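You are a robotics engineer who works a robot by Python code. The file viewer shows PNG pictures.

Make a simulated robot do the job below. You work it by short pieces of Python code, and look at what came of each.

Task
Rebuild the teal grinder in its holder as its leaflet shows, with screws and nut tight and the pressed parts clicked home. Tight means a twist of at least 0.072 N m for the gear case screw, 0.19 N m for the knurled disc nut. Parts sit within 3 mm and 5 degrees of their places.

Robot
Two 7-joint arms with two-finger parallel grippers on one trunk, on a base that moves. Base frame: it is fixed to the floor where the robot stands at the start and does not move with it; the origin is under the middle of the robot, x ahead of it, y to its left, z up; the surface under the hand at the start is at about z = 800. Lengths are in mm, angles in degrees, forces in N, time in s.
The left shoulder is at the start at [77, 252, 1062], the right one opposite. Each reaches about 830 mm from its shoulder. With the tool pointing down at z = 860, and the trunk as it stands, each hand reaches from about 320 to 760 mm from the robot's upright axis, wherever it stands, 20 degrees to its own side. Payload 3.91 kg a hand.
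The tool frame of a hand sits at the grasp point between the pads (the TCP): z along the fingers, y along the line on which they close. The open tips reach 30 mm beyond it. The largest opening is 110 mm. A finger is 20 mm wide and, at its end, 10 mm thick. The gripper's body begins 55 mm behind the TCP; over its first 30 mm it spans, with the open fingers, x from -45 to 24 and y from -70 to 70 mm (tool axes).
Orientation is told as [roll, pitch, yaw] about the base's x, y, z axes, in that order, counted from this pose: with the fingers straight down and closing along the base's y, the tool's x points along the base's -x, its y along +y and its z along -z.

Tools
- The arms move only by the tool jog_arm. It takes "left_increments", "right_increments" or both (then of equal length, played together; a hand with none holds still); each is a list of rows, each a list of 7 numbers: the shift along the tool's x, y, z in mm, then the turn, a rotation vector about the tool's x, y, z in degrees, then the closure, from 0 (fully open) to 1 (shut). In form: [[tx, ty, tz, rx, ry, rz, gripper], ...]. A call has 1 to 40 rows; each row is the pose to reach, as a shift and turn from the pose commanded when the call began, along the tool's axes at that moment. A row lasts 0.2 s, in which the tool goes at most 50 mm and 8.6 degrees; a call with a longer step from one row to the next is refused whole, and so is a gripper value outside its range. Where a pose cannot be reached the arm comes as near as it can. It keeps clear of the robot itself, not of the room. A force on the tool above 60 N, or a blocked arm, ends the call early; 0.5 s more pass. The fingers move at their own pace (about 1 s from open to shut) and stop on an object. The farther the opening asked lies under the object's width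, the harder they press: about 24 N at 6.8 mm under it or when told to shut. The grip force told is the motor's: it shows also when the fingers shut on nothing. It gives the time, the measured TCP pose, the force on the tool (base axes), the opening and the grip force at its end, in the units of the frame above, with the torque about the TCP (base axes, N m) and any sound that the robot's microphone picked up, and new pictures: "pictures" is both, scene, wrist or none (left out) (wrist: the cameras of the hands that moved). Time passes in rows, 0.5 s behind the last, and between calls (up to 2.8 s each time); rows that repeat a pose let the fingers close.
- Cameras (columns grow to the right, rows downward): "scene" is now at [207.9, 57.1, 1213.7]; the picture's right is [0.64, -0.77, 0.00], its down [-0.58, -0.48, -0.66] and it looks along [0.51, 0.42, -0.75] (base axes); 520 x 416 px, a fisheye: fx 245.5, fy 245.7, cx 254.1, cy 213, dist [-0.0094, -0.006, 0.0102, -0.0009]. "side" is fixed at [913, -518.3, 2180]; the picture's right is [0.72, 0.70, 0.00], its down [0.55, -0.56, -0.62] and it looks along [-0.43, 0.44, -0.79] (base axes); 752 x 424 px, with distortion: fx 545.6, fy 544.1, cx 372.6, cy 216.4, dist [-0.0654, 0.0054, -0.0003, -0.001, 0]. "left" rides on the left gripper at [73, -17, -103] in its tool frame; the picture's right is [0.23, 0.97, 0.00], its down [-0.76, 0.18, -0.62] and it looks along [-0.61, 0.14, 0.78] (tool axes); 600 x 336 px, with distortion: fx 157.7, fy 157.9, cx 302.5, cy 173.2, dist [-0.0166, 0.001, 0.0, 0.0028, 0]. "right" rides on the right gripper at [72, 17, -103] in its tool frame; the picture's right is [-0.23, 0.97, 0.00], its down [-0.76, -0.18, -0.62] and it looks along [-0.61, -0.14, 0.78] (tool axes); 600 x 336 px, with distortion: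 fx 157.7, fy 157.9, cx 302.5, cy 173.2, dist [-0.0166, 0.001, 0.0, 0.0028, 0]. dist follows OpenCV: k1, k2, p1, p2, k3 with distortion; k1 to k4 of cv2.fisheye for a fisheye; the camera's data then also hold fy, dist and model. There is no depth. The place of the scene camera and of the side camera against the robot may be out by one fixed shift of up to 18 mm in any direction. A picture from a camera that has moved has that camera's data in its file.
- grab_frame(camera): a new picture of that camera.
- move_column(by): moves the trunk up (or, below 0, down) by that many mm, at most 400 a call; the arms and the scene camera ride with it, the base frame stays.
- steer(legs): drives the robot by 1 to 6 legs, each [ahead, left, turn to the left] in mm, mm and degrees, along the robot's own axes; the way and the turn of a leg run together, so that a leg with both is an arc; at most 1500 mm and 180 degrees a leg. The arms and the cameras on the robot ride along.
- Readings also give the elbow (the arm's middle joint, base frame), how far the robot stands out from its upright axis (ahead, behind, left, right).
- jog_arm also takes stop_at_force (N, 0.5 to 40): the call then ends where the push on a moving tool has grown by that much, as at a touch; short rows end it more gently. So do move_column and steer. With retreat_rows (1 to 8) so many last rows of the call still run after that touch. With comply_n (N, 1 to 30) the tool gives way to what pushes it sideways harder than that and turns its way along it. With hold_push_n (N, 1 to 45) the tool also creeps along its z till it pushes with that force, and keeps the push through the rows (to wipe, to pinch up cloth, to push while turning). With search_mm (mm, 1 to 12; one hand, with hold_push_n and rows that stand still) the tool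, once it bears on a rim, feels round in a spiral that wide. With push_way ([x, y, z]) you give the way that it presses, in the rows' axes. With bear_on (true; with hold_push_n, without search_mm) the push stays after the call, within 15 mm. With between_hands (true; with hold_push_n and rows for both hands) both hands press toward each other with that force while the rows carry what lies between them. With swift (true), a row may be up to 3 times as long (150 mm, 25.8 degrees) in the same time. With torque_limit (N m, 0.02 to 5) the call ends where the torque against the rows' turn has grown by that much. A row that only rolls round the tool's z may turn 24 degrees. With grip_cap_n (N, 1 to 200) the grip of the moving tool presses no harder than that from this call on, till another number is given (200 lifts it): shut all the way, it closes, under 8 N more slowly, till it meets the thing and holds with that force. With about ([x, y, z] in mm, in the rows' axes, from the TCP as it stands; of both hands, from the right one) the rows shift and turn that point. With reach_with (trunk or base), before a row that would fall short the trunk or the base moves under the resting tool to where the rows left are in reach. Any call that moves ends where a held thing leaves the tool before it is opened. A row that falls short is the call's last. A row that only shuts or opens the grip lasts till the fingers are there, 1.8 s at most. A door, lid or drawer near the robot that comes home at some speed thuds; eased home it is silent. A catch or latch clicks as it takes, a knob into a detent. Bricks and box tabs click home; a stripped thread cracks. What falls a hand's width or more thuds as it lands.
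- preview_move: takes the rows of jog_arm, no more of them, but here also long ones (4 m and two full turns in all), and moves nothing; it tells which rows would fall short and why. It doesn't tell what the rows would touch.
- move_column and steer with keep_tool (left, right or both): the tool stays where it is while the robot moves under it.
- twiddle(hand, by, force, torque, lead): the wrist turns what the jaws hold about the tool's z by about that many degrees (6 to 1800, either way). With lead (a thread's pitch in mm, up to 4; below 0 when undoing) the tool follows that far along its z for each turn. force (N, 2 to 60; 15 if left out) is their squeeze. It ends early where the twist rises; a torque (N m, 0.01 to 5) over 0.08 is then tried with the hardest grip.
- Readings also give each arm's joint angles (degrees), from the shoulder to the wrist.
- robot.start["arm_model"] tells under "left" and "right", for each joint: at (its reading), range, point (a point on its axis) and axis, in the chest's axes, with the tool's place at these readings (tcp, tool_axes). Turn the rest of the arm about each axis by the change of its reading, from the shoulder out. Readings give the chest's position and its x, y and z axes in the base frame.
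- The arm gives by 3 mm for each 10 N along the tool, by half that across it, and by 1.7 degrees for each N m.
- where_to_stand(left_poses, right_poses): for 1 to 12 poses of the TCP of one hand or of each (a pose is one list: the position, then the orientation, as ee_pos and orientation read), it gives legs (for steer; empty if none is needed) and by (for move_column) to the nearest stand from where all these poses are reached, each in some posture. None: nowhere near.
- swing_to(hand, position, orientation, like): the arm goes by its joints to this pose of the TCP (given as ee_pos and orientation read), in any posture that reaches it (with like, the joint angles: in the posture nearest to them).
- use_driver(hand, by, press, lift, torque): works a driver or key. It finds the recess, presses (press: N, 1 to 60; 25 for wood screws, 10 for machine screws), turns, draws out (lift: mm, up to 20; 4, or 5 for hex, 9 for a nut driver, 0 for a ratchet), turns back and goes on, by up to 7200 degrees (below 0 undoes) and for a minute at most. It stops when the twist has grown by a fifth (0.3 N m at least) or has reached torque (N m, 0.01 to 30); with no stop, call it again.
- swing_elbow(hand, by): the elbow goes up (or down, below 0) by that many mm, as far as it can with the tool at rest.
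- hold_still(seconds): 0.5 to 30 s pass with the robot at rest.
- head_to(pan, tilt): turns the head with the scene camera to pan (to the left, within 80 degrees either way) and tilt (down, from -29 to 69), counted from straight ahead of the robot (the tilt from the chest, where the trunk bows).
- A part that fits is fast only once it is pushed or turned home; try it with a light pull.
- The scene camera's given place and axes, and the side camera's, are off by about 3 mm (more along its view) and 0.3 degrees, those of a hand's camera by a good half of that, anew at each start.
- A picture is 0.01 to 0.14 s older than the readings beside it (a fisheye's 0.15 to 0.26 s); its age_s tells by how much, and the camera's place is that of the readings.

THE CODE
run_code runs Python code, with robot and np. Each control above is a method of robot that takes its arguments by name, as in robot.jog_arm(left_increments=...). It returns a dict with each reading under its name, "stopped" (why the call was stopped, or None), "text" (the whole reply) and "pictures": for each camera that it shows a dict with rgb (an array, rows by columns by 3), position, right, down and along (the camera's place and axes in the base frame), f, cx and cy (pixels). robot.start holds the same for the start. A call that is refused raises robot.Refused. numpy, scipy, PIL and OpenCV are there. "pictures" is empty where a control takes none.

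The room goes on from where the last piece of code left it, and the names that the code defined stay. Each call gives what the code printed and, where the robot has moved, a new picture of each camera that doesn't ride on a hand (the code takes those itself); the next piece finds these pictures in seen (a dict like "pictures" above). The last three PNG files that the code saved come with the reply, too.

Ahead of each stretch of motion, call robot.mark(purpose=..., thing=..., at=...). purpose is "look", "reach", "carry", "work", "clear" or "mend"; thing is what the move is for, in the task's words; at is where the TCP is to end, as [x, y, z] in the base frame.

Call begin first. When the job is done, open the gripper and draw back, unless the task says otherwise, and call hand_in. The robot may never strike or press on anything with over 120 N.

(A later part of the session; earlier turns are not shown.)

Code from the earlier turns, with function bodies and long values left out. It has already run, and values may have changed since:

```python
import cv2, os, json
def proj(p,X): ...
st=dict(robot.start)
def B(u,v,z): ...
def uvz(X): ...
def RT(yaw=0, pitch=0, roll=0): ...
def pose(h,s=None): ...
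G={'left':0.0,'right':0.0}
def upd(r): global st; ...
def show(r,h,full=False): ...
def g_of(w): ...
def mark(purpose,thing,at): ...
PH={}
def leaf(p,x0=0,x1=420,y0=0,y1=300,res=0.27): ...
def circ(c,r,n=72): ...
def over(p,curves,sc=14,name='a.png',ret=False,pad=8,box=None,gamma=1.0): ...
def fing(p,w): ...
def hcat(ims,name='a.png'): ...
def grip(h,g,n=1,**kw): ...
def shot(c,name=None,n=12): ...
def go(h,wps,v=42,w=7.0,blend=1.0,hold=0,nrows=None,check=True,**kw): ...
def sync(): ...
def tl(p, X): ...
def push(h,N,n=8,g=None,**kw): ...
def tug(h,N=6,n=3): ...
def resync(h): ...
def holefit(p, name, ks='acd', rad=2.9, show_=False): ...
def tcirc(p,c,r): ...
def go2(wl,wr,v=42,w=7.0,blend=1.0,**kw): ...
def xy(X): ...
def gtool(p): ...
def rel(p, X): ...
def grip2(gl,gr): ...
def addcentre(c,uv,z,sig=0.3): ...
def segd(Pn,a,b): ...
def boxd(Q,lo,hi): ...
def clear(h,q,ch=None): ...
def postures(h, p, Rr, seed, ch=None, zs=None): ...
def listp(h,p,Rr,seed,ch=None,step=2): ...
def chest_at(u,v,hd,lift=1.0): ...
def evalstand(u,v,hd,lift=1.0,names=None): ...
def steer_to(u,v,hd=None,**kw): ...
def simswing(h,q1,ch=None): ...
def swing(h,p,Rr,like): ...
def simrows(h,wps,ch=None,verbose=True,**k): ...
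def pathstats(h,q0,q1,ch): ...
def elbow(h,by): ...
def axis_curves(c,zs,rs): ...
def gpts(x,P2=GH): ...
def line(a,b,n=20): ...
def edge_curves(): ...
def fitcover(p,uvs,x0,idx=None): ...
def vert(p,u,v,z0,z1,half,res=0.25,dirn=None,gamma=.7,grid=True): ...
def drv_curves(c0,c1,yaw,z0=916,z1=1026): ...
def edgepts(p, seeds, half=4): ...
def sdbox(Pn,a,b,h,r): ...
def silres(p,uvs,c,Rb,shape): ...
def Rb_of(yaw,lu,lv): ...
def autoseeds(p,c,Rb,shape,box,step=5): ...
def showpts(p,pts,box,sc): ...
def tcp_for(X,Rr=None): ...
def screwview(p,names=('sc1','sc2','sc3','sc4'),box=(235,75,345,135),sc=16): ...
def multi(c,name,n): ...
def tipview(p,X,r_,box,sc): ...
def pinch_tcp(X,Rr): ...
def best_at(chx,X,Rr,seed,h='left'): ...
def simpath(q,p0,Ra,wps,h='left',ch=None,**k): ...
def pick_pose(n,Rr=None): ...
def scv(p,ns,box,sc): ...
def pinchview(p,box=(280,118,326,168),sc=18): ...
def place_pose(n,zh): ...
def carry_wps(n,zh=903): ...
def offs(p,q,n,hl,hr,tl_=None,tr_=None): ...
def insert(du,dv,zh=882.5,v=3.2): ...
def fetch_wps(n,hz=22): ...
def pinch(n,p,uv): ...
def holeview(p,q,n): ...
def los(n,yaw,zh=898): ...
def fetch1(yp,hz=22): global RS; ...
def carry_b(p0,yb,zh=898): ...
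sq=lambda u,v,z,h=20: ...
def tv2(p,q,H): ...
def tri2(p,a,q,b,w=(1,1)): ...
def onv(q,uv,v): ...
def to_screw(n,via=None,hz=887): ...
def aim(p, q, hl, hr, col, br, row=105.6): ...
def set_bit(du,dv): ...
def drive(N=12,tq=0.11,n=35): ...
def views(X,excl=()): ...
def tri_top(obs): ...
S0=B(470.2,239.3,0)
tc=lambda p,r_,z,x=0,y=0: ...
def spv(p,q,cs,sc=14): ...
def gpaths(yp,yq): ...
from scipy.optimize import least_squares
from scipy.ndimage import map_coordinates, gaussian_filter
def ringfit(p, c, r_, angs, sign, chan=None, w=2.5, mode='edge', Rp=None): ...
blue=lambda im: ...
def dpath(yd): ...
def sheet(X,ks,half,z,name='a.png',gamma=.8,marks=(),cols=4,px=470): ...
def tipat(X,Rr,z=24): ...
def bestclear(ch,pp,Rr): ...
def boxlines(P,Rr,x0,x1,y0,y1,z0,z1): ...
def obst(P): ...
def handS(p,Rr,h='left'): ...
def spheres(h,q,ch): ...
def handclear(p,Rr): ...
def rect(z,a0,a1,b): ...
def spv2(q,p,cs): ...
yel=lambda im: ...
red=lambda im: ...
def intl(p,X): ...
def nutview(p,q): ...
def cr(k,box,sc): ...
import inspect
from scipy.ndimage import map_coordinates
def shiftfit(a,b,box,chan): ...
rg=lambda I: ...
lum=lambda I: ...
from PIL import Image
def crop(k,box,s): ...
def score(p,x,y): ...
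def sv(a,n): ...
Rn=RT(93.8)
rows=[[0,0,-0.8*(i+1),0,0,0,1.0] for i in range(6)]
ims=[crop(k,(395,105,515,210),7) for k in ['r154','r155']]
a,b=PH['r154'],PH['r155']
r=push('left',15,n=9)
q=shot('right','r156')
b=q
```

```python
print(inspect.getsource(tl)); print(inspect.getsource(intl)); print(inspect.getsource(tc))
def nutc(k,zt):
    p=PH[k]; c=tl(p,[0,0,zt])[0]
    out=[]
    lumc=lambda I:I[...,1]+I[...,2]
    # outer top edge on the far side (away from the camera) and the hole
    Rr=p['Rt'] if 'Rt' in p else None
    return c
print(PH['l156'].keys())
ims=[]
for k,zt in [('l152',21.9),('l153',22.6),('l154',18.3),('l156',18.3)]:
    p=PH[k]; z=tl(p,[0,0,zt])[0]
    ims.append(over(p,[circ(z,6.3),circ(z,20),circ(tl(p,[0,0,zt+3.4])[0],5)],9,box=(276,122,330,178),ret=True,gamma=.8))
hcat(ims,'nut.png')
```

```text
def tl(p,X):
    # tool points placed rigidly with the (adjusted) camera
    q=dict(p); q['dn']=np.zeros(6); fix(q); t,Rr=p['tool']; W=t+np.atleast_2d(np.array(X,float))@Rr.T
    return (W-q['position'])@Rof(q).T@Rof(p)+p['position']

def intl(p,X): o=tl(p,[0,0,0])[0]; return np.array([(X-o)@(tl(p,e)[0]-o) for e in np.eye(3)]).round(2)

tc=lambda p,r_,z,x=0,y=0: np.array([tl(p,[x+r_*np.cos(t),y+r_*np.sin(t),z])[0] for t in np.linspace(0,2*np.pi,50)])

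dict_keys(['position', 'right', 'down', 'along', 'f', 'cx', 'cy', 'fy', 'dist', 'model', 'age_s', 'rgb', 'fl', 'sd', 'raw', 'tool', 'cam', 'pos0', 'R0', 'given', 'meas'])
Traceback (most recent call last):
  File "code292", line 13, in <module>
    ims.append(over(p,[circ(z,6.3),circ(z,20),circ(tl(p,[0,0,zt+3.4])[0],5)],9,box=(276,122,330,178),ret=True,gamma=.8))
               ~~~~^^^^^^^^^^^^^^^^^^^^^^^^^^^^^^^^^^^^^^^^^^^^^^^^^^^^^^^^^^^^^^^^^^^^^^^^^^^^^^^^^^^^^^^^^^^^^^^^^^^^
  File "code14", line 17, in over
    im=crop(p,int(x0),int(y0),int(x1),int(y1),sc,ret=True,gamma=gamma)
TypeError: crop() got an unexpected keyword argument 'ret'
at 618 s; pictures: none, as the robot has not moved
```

```python
import linecache,re
crop2=crop
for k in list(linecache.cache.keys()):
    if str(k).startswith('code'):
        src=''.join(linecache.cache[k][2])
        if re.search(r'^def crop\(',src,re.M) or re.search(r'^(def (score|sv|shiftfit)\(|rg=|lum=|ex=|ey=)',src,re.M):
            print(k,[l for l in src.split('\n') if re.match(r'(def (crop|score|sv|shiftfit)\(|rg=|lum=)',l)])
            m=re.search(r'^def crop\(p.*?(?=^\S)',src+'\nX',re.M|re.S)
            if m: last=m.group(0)
print(last); exec(last)
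```

```text
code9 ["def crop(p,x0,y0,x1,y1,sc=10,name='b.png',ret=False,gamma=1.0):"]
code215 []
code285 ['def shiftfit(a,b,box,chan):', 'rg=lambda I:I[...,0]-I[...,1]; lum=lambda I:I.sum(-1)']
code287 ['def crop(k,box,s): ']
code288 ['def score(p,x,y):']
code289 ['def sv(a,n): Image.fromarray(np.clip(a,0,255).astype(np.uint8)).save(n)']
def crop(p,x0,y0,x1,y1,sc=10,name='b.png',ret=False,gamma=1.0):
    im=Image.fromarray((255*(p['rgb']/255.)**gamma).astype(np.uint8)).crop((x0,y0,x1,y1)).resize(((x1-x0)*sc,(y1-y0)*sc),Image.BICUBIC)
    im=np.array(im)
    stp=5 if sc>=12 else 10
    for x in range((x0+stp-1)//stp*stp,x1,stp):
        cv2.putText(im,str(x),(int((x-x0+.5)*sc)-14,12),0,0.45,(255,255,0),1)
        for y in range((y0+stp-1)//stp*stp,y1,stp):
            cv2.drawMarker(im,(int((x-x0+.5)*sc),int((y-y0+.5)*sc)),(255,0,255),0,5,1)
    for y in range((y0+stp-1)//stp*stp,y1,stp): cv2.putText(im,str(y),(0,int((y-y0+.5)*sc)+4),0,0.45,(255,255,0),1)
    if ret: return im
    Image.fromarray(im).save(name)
at 618 s; pictures: none, as the robot has not moved
```

```python
ims=[]
for k,zt in [('l152',21.9),('l153',22.6),('l154',18.3),('l156',18.3)]:
    p=PH[k]
    ims.append(over(p,[tc(p,6.3,zt),tc(p,20,zt),tc(p,5,zt+3.4)],9,box=(276,122,330,178),ret=True,gamma=.8))
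hcat(ims,'nut.png')
```

```text
at 618 s; pictures: nut.png
```

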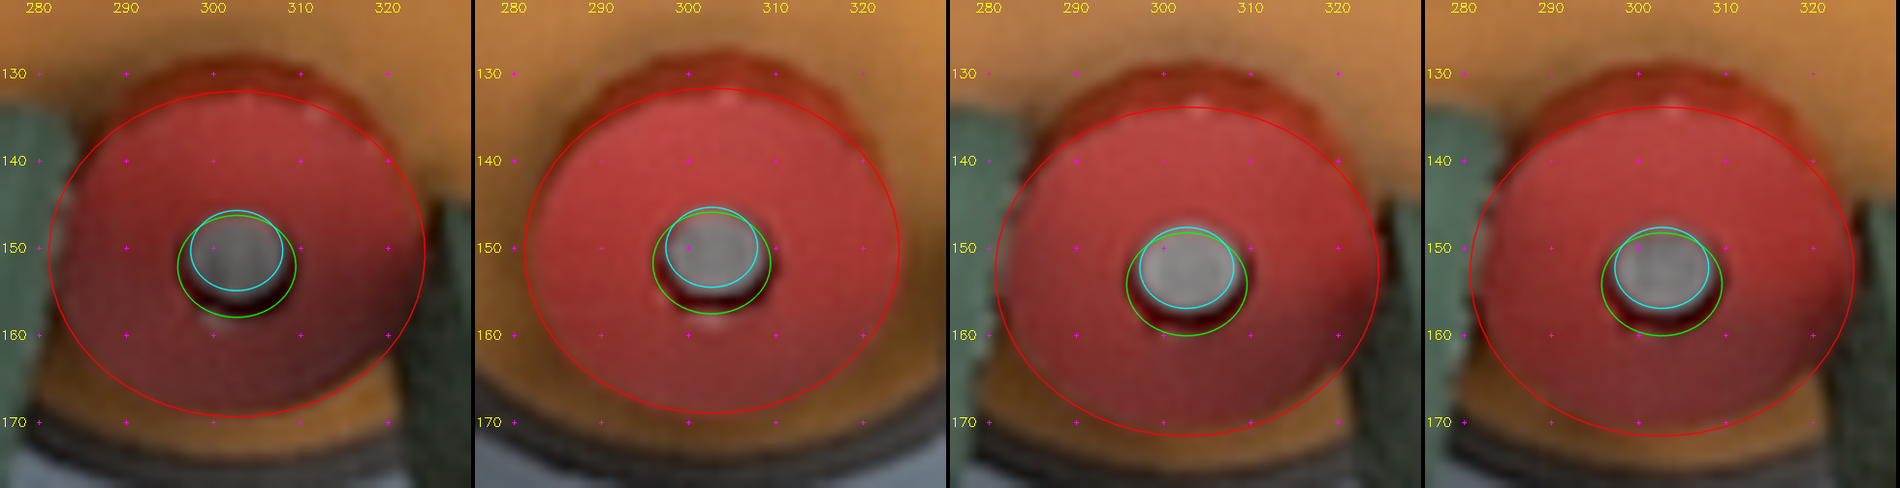

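```python
mark('work','knurled disc nut',B(470.2,238.8,941))
Rr=pose('left')[1]; Ft=Rr.T@np.array(st['left_contact_force']); d=Ft*np.array([.08,.08,.36]); print(Ft,d)
rows=[[*(d*k),0,0,0,1.0] for k in(.5,1,1,1)]
r=upd(robot.jog_arm(left_increments=[[float(x) for x in w] for w in rows])); resync('left'); show(r,'left'); print('mean',uvz(st['left_mean force']))
```

```text
[ -3.65709094  -2.32936016 -16.17930057] [-0.29256728 -0.18634881 -5.82454821]
t=618.4 stopped=None left: uvz=[469.9 238.2 941.4] rpy(bench)=[-0.2 -0.1 93.8] F=[ 3.6 -1.2  0.3] T=[0.04, -0.04, -0.01] w=38.4 gf=24.3 q=[84.5, 35.1, -90.7, 130.3, 70.0, -91.5, -151.9] elbow=[ 570.3  529.6 1135.4]
   | left joints allow a turn about the tool's z of: [20.0, -330.0]
mean [ 2.  -1.1 -0. ]
at 618 s; pictures: scene, side
```

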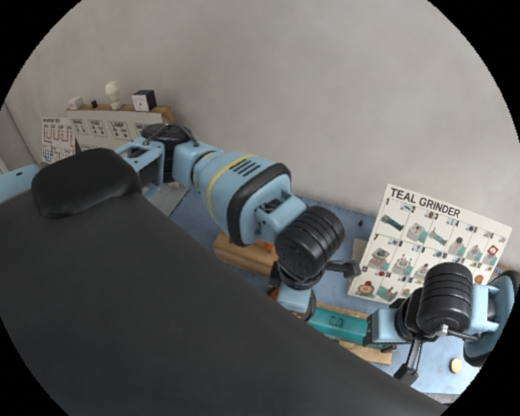

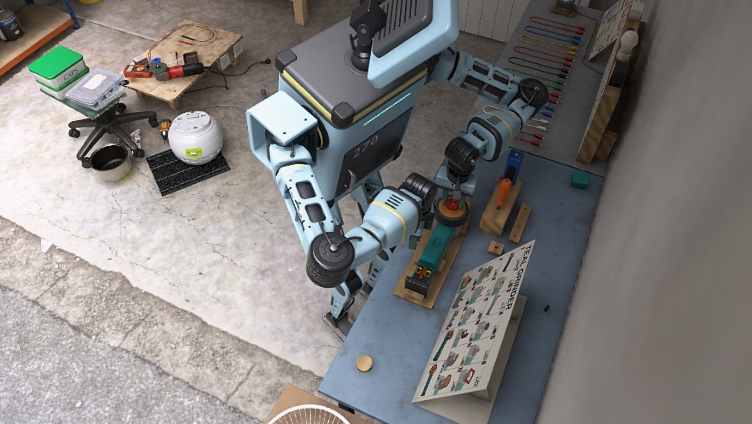

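```python
mark('work','knurled disc nut',B(470.3,238.6,941))
grip('left',g_of(47))
d=Rr.T@(B(0.35,-0.15,3.0)-B(0,0,0))
r=upd(robot.jog_arm(left_increments=[[*map(float,d),0,0,0,G['left']]])); sync(); show(r,'left')
p=shot('left','l157'); q=shot('right','r157')
r=upd(robot.twiddle(hand='left',by=720,force=12,torque=0.26,lead=1.5)); resync('left'); G['left']=g_of(st['left_gripper_width']); show(r,'left')
p=shot('left','l158'); q=shot('right','r158')
a,b=PH['r157'],PH['r158']
print('nut',shiftfit(a,b,(440,160,470,187),rg),'disc',shiftfit(a,b,(440,128,500,146),rg),'body',shiftfit(a,b,(330,125,400,165),lum))
hcat([crop2(k,(395,105,515,210),7) for k in ['r157','r158']],'a.png')
```

```text
t=619.1 stopped=None left: uvz=[470.1 239.6 941.7] rpy(bench)=[ 0.   0.  93.7] F=[0.2 0.9 0.1] T=[0.02, 0.0, 0.0] w=46.5 gf=0.0 q=[84.4, 35.3, -90.6, 130.4, 70.2, -91.3, -152.2] elbow=[ 570.6  532.1 1134.7]
   | left joints allow a turn about the tool's z of: [20.0, -330.0]
t=619.7 stopped=None left: uvz=[469.4 239.2 945.1] rpy(bench)=[ 0.   0.  93.7] F=[ 0.4  1.  -0.5] T=[0.04, 0.0, 0.0] w=46.5 gf=0.1 q=[84.8, 35.3, -90.3, 130.5, 70.7, -91.5, -152.1] elbow=[ 569.2  529.9 1135.8]
   | left joints allow a turn about the tool's z of: [20.0, -330.0]
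t=667.0 stopped=None left: uvz=[471.2 238.5 942.6] rpy(bench)=[-0.7 -0.3 93.5] F=[0.4 0.2 0. ] T=[-0.01, -0.02, -0.01] w=59.9 gf=0.0 q=[83.0, 34.5, -89.2, 130.3, 69.1, -93.4, -152.3] elbow=[ 569.1  529.7 1130.3]
   | fingers rolled: 720.0
   | strokes: 5
nut (array([-2.06, -1.2 ]), np.float64(0.097)) disc (array([ 2.05, -2.83]), np.float64(0.481)) body (array([0.08, 0.07]), np.float64(0.028))
at 667 s; pictures: scene, side, a.png
```

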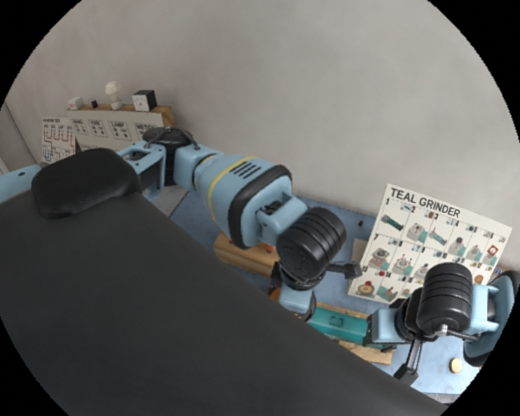

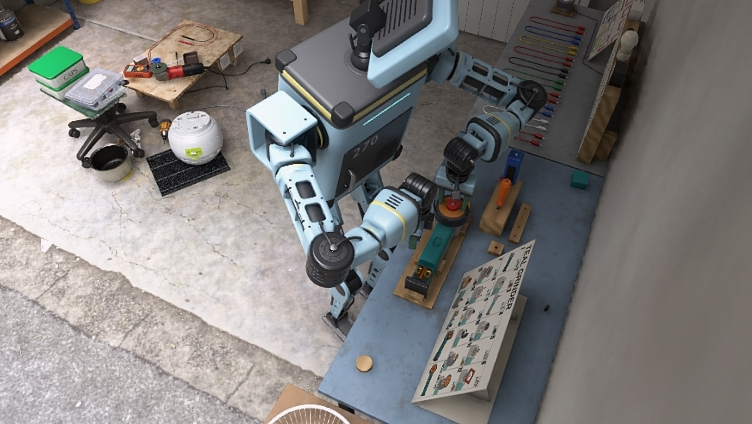

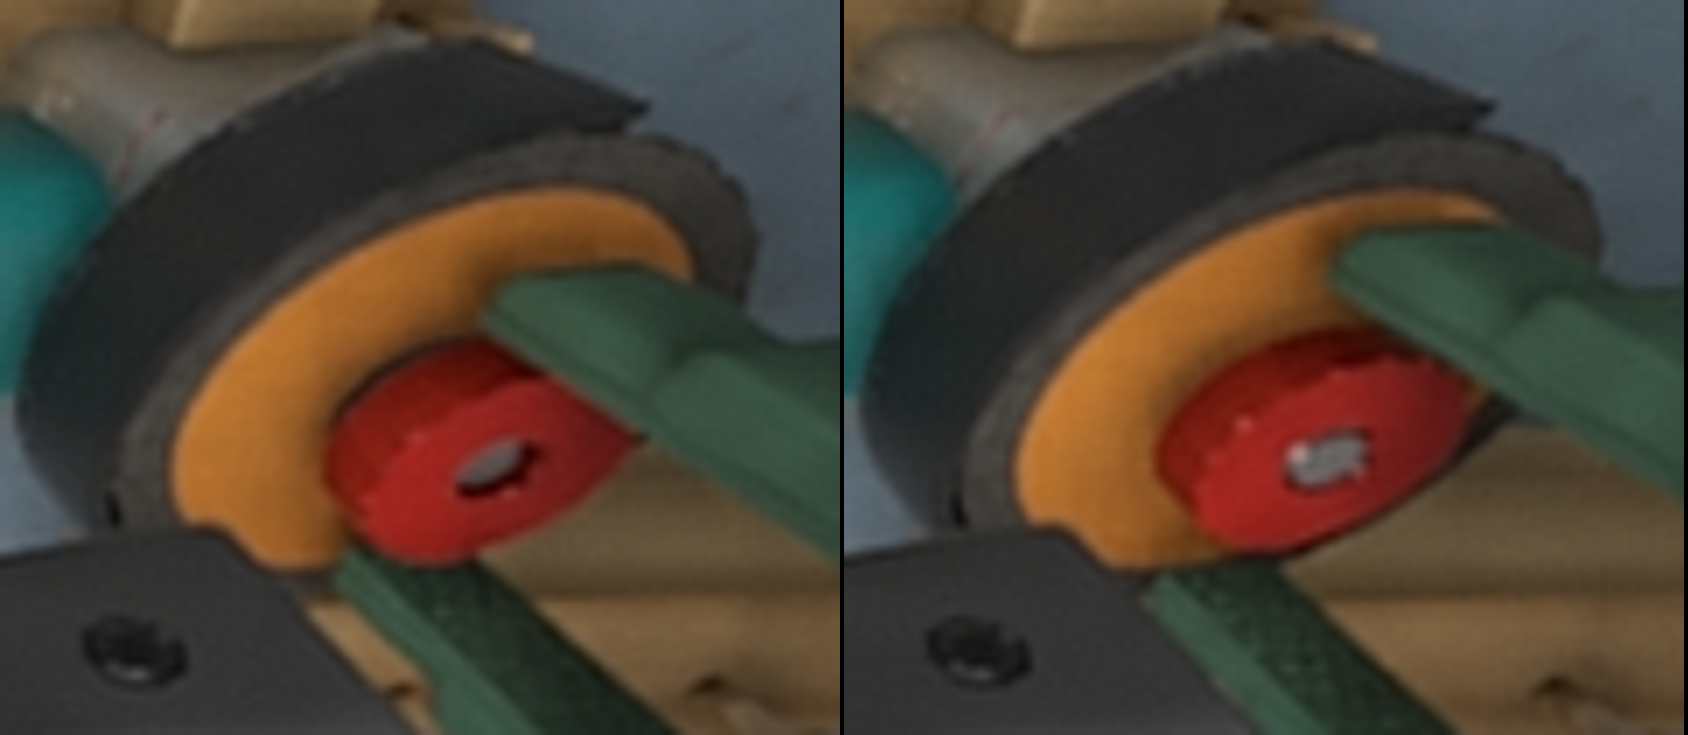

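```python
ims=[]
for k,zt in [('l157',22.0),('l158',22.4)]:
    p=PH[k]
    ims.append(over(p,[tc(p,6.3,zt),tc(p,20,zt)],15,box=(276,122,330,178),ret=True,gamma=.8))
hcat(ims,'nut.png')
```

```text
at 667 s; pictures: nut.png
```

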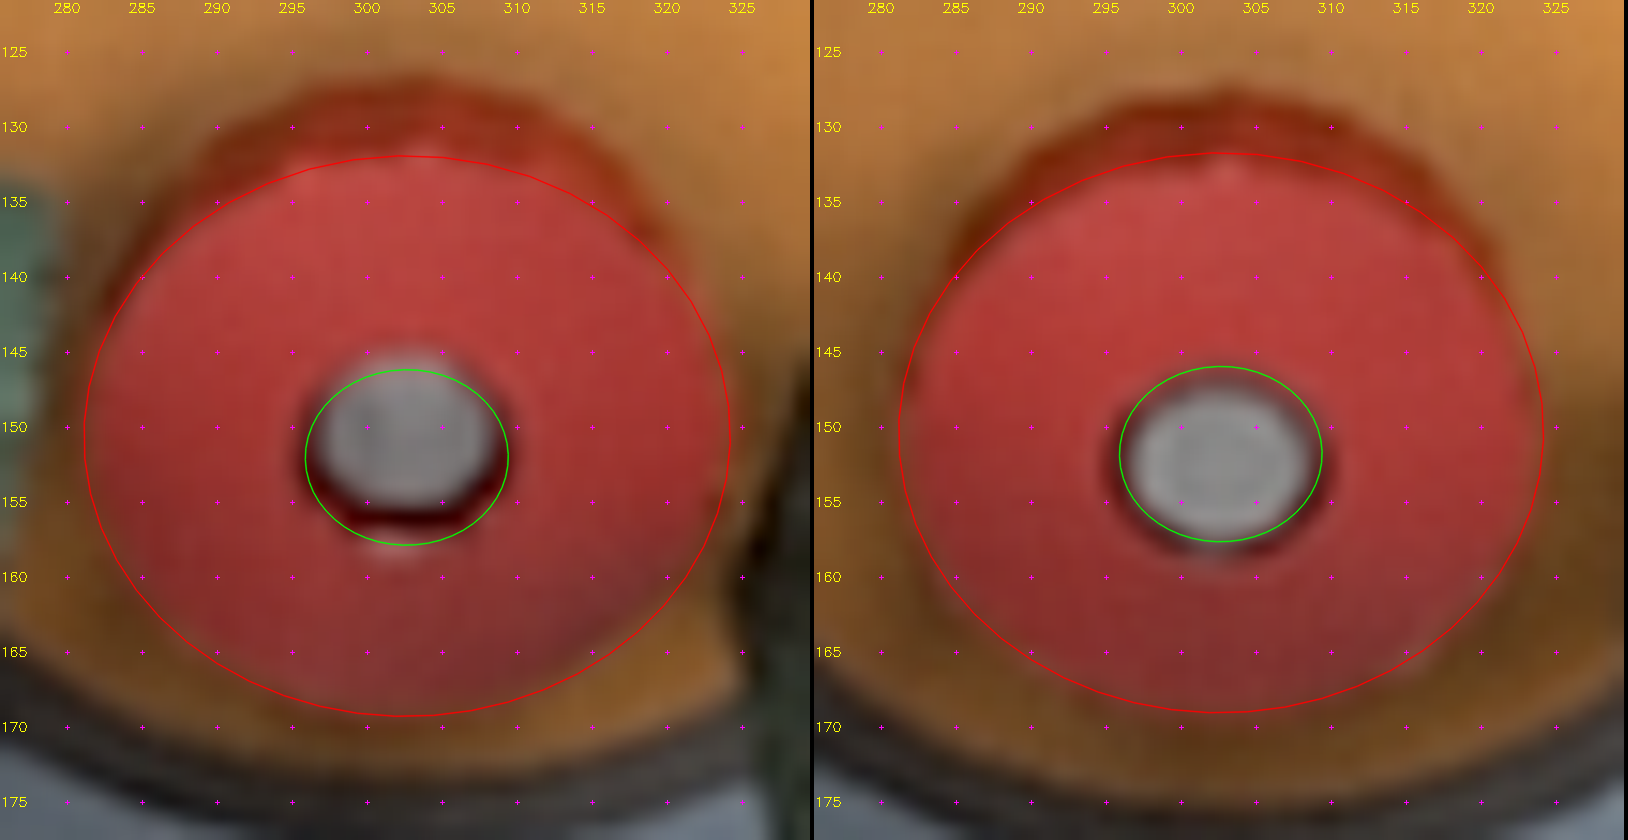

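```python
mark('work','knurled disc nut',B(470.3,238.6,937.5))
r=upd(robot.twiddle(hand='left',by=1800,force=12,torque=0.26,lead=1.5)); resync('left'); G['left']=g_of(st['left_gripper_width']); show(r,'left')
p=shot('left','l159'); q=shot('right','r159')
a,b=PH['r158'],PH['r159']
print('nut',shiftfit(a,b,(438,158,466,185),rg),'body',shiftfit(a,b,(330,125,400,165),lum))
hcat([crop2('r159',(395,105,515,210),7),over(p,[tc(p,6.3,22.4),tc(p,20,22.4)],13,box=(276,122,330,178),ret=True,gamma=.8)],'a.png')
```

```text
t=719.5 stopped=it has come off its thread and is still held left: uvz=[470.8 239.6 937.7] rpy(bench)=[   0.4    0.6 -124.9] F=[-0.8 -0.2 -0.1] T=[-0.01, -0.02, -0.01] w=39.1 gf=10.6 q=[65.1, 32.2, -71.2, 130.3, 61.3, -107.4, -17.7] elbow=[ 532.5  531.4 1052.1]
   | heard: pop
   | fingers rolled: 619.0
   | strokes: 6
   | stopped: it has come off its thread and is still held
nut (array([-1.98, -2.07]), np.float64(0.319)) body (array([0.02, 0.02]), np.float64(0.011))
at 720 s; pictures: scene, side, a.png
```

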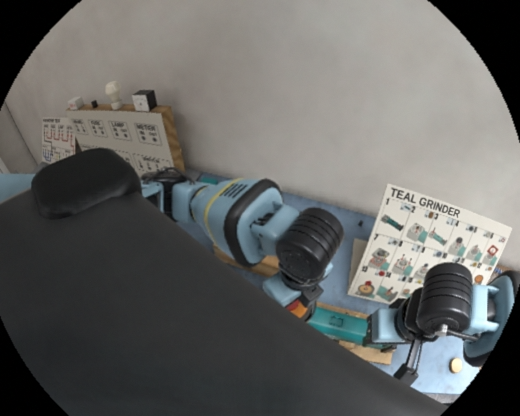

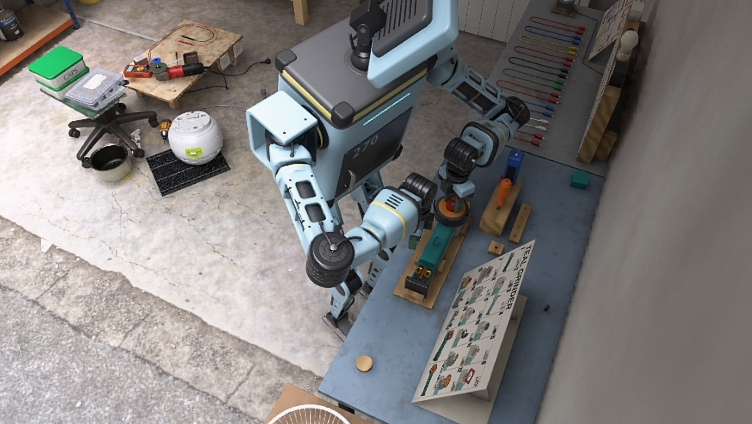

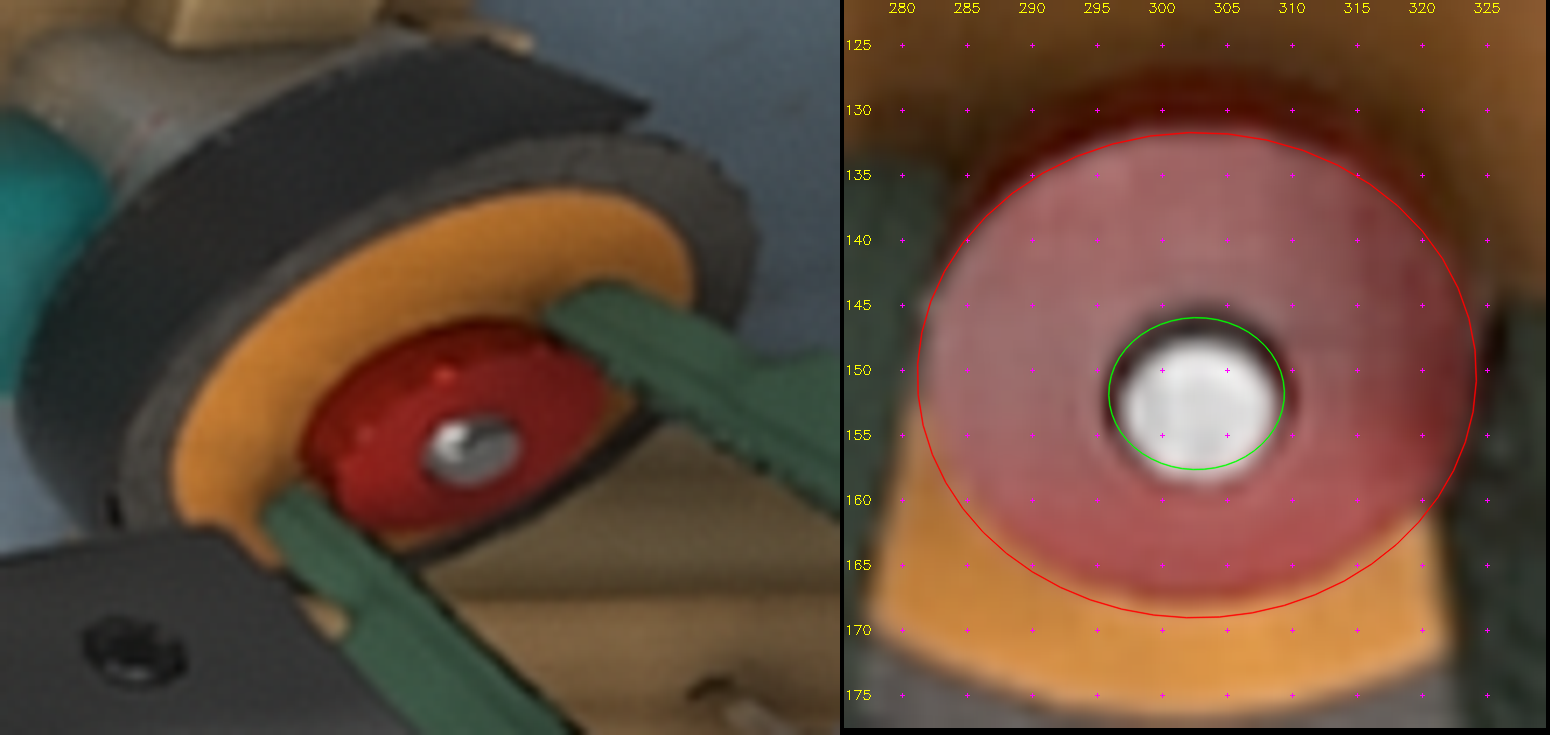

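```python
print(r['text'][-400:]); print(clear('left',st['left_joint angles']))
q=PH['r159']
ims=[]
for k,zt in [('r157',923.0),('r158',920.0),('r159',916.7)]:
    q=PH[k]
    ims.append(over(q,[circ(S0+[0,0,zt],19.7),circ(S0+[0,0,zt-11.7],19.7),circ(S0+[0,0,919.5],5.3),circ(S0+[0,0,903],39)],10,box=(428,140,490,192),ret=True,gamma=.7))
hcat(ims,'a.png')
q=PH['r143']
over(q,[circ(S0+[0,0,903],13.3),circ(S0+[0,0,903],39),circ(S0+[0,0,919.5],5.3),circ(S0+[0,0,903],5.5),circ(S0+[0,0,903],9)],16,box=(410,122,510,195),name='b.png',gamma=.8)
```

```text
393.5, -117.9, 1182.3]
trunk travel left (down, up): [-485.0, 29.0]
robot x, y, heading: [65.3, 268.6, -0.3]
stands out: [397.0, 280.0, 476.0, 452.0]
chest position: [72.7, 270.5, 1237.3]
chest axes: [[0.9699, -0.0025, -0.2433], [0.0026, 1.0, 0.0], [0.2433, -0.0006, 0.97]]
head pan, tilt: [39.5, 49.0]
heard: pop
fingers rolled: 619.0
strokes: 6
stopped: it has come off its thread and is still held
[(32, 'blue', 'fore'), (79, 'orange', 'fore')]
at 720 s; pictures: a.png, b.png
```

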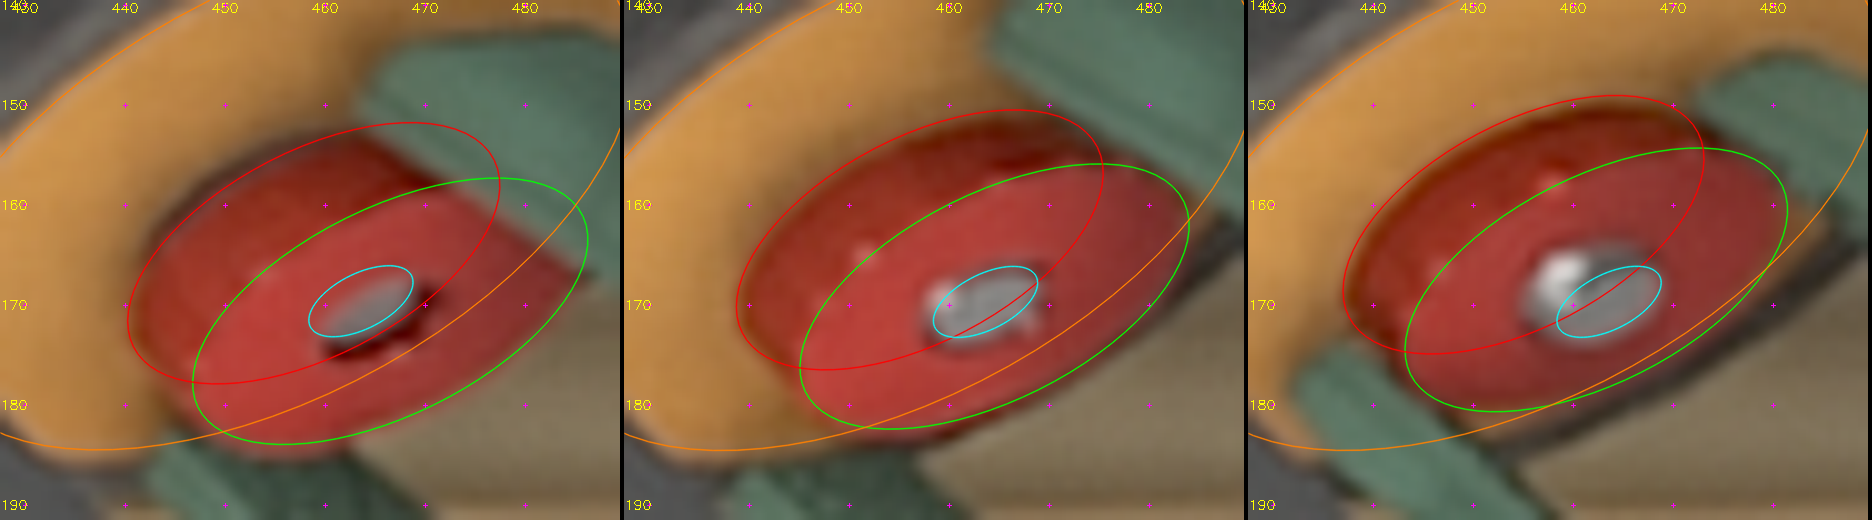

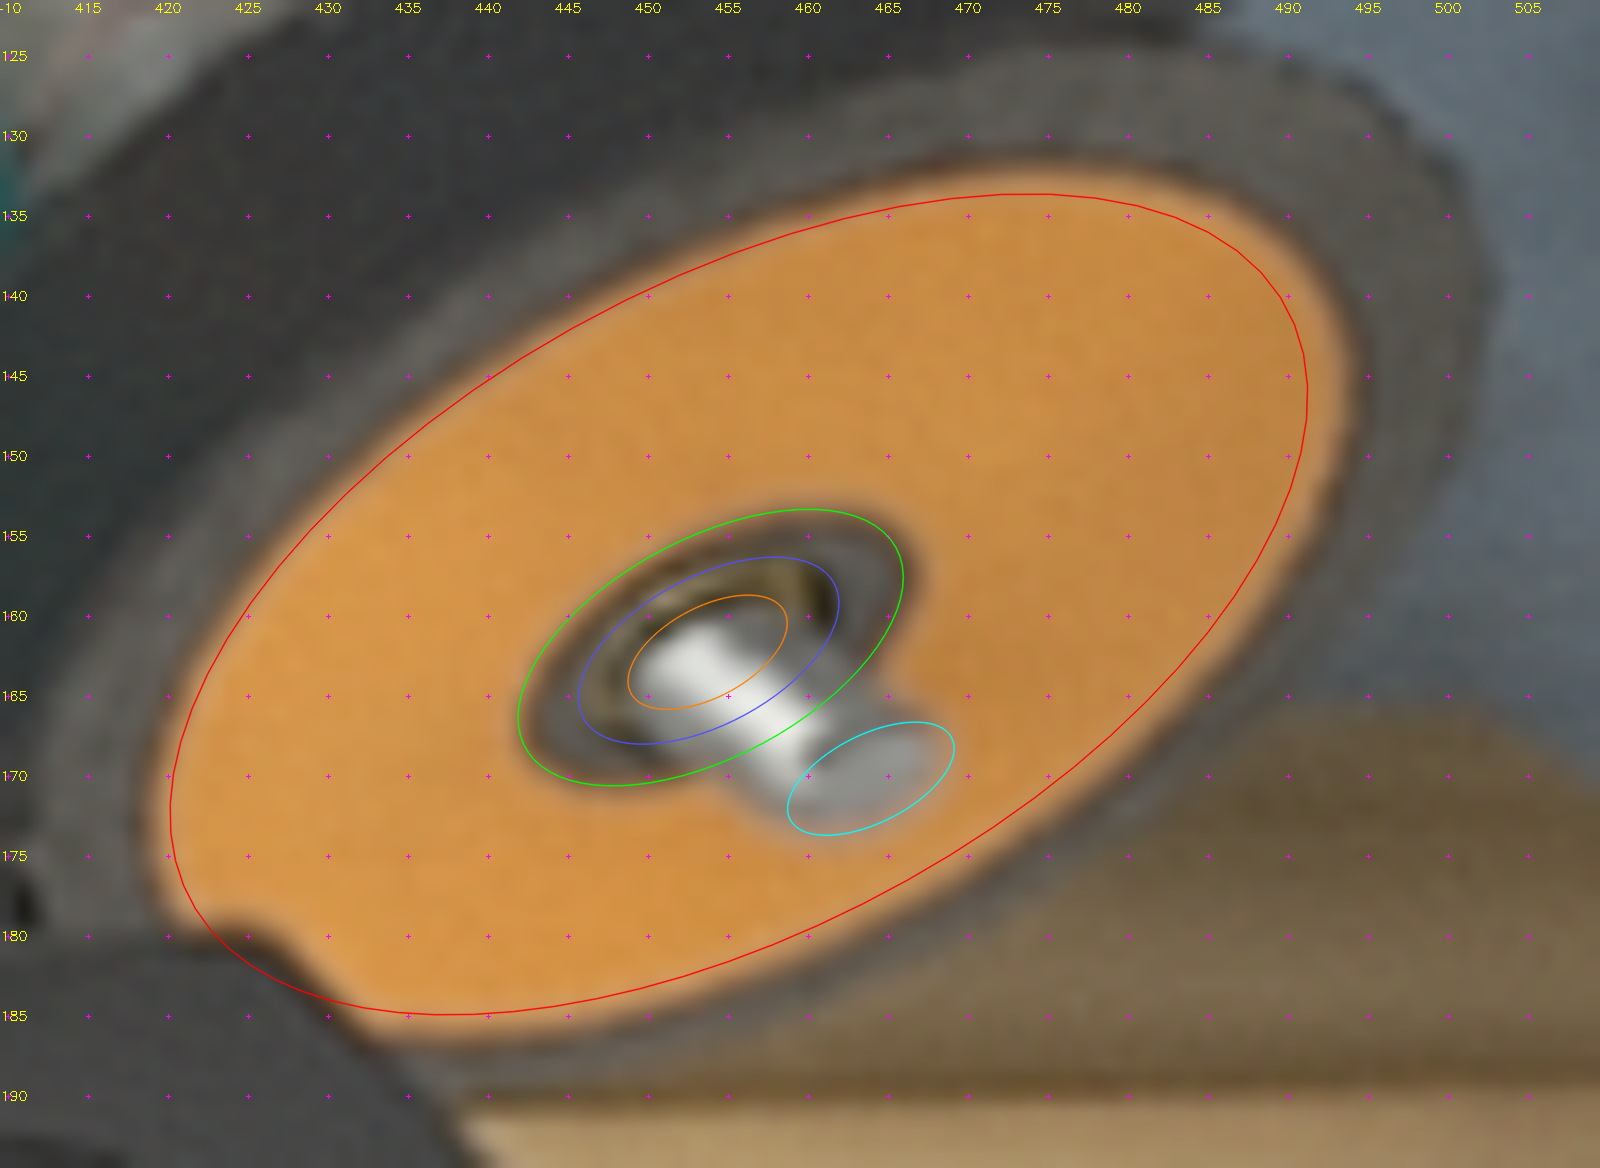

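```python
from scipy.spatial import ConvexHull
def fitlabel(q):
    return ringfit(q,S0+[0,0,903],40.3,list(range(130,300,6)),-1,chan=lambda I:I[...,0]-I[...,2],w=3)
def nutfit(k,zt0,ang_ok):
    q=PH[k]; C=fitlabel(q); C0=np.array([C[0],C[1],0])
    I=q.get('fl',q['rgb']).astype(float); g=(I[...,0]-1.6*I[...,1])/(I[...,0]+15)
    def hull(r_,zb,zt):
        P=np.vstack([proj(q,circ(C0+[0,0,zb],r_)),proj(q,circ(C0+[0,0,zt],r_))]); return P[ConvexHull(P).vertices]
    H=hull(19.7,zt0-11.7,zt0); c=H.mean(0); pts=[]
    def rad(H,a):
        e=np.array([np.cos(a),np.sin(a)]); hh=ConvexHull(H); n=hh.equations[:,:2]; d=-(n@c+hh.equations[:,2]); t=n@e; return (d[t>1e-6]/t[t>1e-6]).min()
    for a in np.radians(ang_ok):
        r0=rad(H,a); rr=np.arange(r0-3,r0+3,.05); e=np.array([np.cos(a),np.sin(a)]); uv=c+rr[:,None]*e
        v=gaussian_filter(map_coordinates(g,[uv[:,1],uv[:,0]],order=3),6); i=(-np.gradient(v)).argmax()
        if 3<i<len(rr)-4: pts.append((a,rr[i]))
    f=least_squares(lambda x:[rad(hull(*x),a)-r_ for a,r_ in pts],[19.7,zt0-11.7,zt0],loss='soft_l1',f_scale=.2)
    print(k,'r,zb,zt',f.x.round(2),'rms',np.std(f.fun).round(2),len(pts))
    im=over(q,[circ(C0+[0,0,f.x[2]],f.x[0]),circ(C0+[0,0,f.x[1]],f.x[0]),circ(C0+[0,0,919.5],5.3)],10,box=(428,140,490,192),ret=True,gamma=.7)
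    for a,r_ in pts:
        x,y=(c+r_*np.array([np.cos(a),np.sin(a)])-[428,140]+.5)*10; cv2.circle(im,(int(x),int(y)),2,(255,255,255),-1)
    return im
ims=[nutfit('r153',923,list(range(0,280,6))),nutfit('r157',923,list(range(20,260,6))),nutfit('r158',920,list(range(-10,290,6))),nutfit('r159',916.7,list(range(10,120,6))+list(range(175,305,6)))]
hcat(ims,'a.png')
```

```text
centre [469.6 240.1 903. ] r 40.49 n 28 rms 0.33
r153 r,zb,zt [ 20.24 910.31 921.84] rms 0.86 47
centre [470.2 240.2 903. ] r 40.44 n 29 rms 0.11
r157 r,zb,zt [ 21.87 912.23 921.71] rms 0.92 40
centre [470.4 240.5 903. ] r 40.64 n 27 rms 0.43
r158 r,zb,zt [ 21.12 909.54 919.83] rms 0.65 50
centre [470.3 240.3 903. ] r 40.38 n 29 rms 0.1
r159 r,zb,zt [ 17.76 903.97 919.48] rms 0.62 41
at 720 s; pictures: a.png
```

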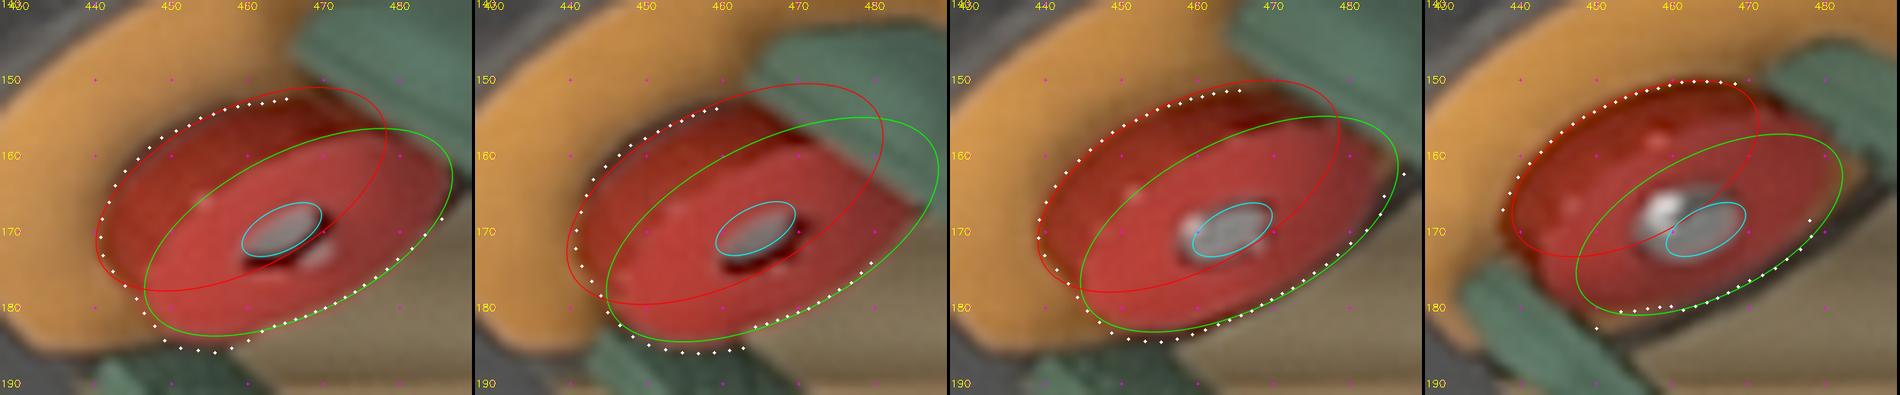

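```python
mark('mend','spindle',B(470.3,239,939))
st.pop('heard',None)
grip('left',1.0,grip_cap_n=200)
q=shot('right','r160'); p=shot('left','l160')
rows=[[0,0,-0.8*(i+1),0,0,0,1.0] for i in range(5)]
r=upd(robot.jog_arm(left_increments=rows,stop_at_force=3.5)); resync('left'); show(r,'left')
p=shot('left','l161'); q=shot('right','r161')
a,b=PH['r160'],PH['r161']
print('nut',shiftfit(a,b,(442,152,476,178),rg),'hole',shiftfit(a,b,(454,162,471,176),lum),'disc',shiftfit(a,b,(420,128,470,150),rg),'body',shiftfit(a,b,(330,125,400,165),lum))
hcat([crop2(k,(395,105,515,210),7) for k in ['r160','r161']],'a.png')
```

```text
t=720.0 stopped=None left: uvz=[470.8 239.6 937.7] rpy(bench)=[   0.5    0.6 -124.9] F=[ 0.3  0.6 -0.2] T=[0.01, 0.0, -0.03] w=38.6 gf=22.7 q=[65.1, 32.2, -71.2, 130.3, 61.3, -107.4, -17.7] elbow=[ 532.5  531.4 1052.1]
   | left joints allow a turn about the tool's z of: [160.0, -190.0]
t=721.3 stopped=stopped in row 4 (left hand): the force on the tool changed by as much as was asked; the commanded pose now lies on the row's line, as far along as the tool got left: uvz=[470.2 239.3 940.2] rpy(bench)=[   0.5    0.6 -124.9] F=[-0.1 -0.2  0.5] T=[0.0, 0.0, 0.01] w=38.6 gf=22.4 q=[68.0, 33.0, -74.0, 130.4, 62.9, -105.0, -16.4] elbow=[ 537.9  531.3 1064.7]
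   | left joints allow a turn about the tool's z of: [160.0, -190.0]
   | stopped in row 4 (left hand): the force on the tool changed by as much as was asked; the commanded pose now lies on the row's line, as far along as the tool got
nut (array([0.8 , 0.61]), np.float64(0.017)) hole (array([0.74, 0.67]), np.float64(0.026)) disc (array([-0.29,  0.03]), np.float64(0.002)) body (array([-0.13, -0.05]), np.float64(0.018))
at 721 s; pictures: scene, side, a.png
```

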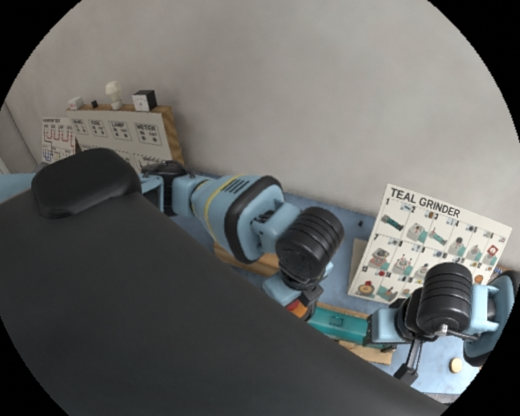

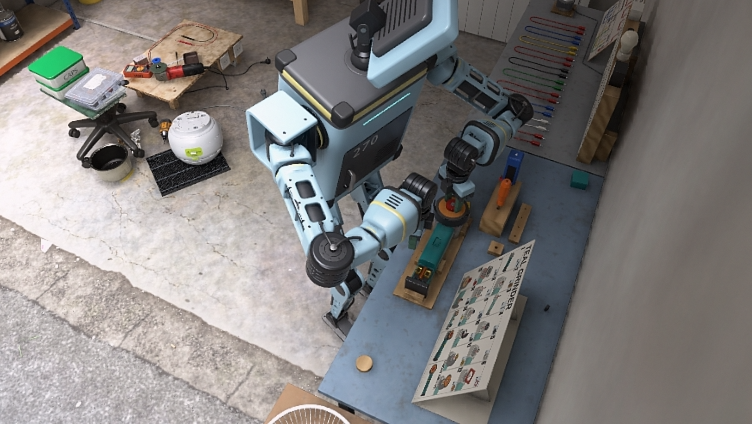

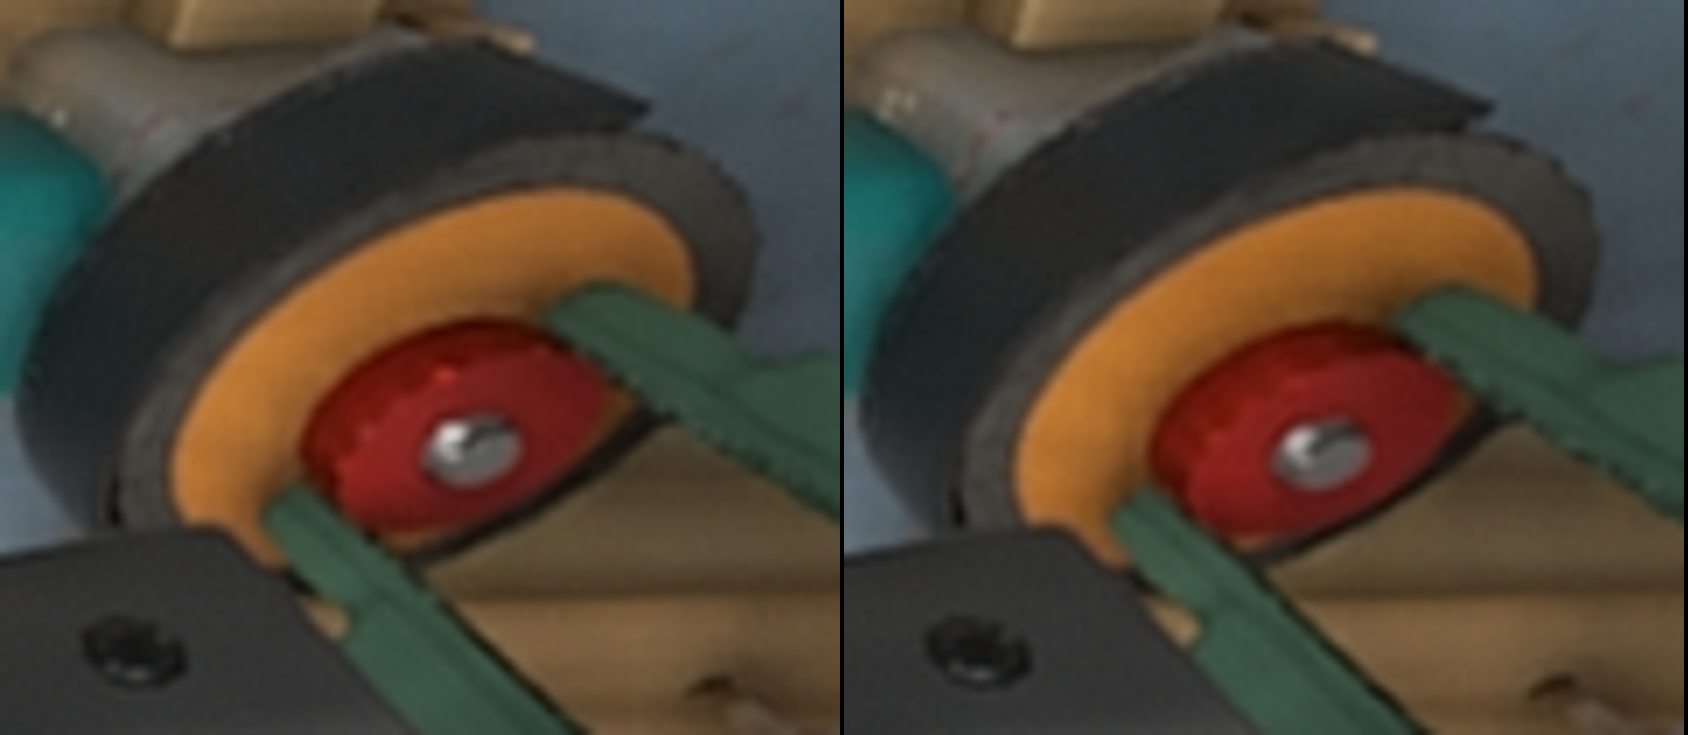

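```python
mark('mend','spindle',B(470.3,239,938))
r=push('left',11,n=8)
q=shot('right','r162'); p=shot('left','l162'); b=q
print('nut',shiftfit(a,b,(442,152,476,178),rg),'hole',shiftfit(a,b,(454,162,471,176),lum),'disc',shiftfit(a,b,(420,128,470,150),rg),'body',shiftfit(a,b,(330,125,400,165),lum))
print(uvz(st['left_mean force']))
```

```text
t=723.1 stopped=None left: uvz=[469.8 239.1 939.4] rpy(bench)=[   0.5    0.6 -125. ] F=[-0.1  0.6  9.7] T=[0.06, 0.07, 0.0] w=38.6 gf=22.6 q=[68.0, 32.9, -74.2, 130.2, 62.7, -105.0, -16.5] elbow=[ 536.9  533.9 1063.8]
   | left joints allow a turn about the tool's z of: [160.0, -190.0]
   | heard: snap
nut (array([-0.17,  0.42]), np.float64(0.01)) hole (array([-0.3 ,  0.59]), np.float64(0.049)) disc (array([-0.28,  0.36]), np.float64(0.002)) body (array([-0.18,  0.28]), np.float64(0.065))
[-0.4  1.4  9.9]
at 723 s; pictures: scene, side
```

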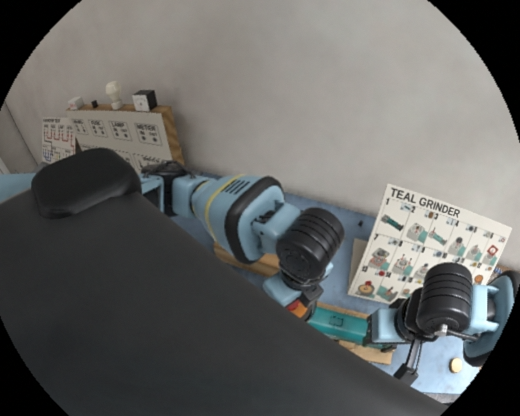

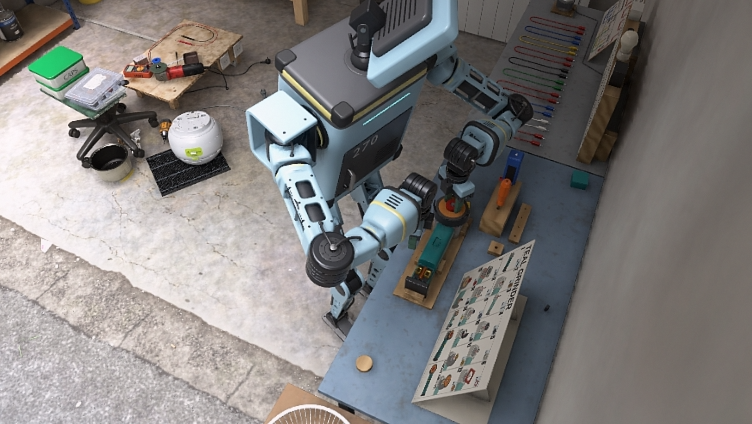

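```python
mark('work','knurled disc nut',B(470.2,239,938.5))
steps=[0.3]*6+[0.8]*5+[1.5]*5+[2.0]*24; ang=np.cumsum(steps)
rows=[[0,0,0,0,0,float(x),1.0] for x in ang]
r=upd(robot.jog_arm(left_increments=rows,hold_push_n=7,torque_limit=0.24)); resync('left'); show(r,'left')
q=shot('right','r163'); p=shot('left','l163'); b=q
print('nut',shiftfit(a,b,(442,152,476,178),rg),'hole',shiftfit(a,b,(454,162,471,176),lum),'disc',shiftfit(a,b,(420,128,470,150),rg),'body',shiftfit(a,b,(330,125,400,165),lum))
hcat([crop2(k,(395,105,515,210),7) for k in ['r162','r163']],'a.png')
```

```text
t=727.9 stopped=stopped in row 12 (left hand): the torque grew by the amount asked; the commanded pose is now the measured one left: uvz=[468.9 237.3 938.9] rpy(bench)=[   0.4    0.7 -130.6] F=[-0.8  0.2 -0.5] T=[0.01, -0.02, -0.01] w=38.3 gf=22.5 q=[68.7, 33.0, -75.1, 130.2, 62.9, -104.4, -21.7] elbow=[ 540.5  533.9 1069.1]
   | left joints allow a turn about the tool's z of: [160.0, -200.0]
   | stopped in row 12 (left hand): the torque grew by the amount asked; the commanded pose is now the measured one
nut (array([ 0.46, -0.02]), np.float64(0.015)) hole (array([0.31, 0.19]), np.float64(0.038)) disc (array([ 0.14, -0.09]), np.float64(0.001)) body (array([ 0.08, -0.07]), np.float64(0.024))
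at 728 s; pictures: scene, side, a.png
```

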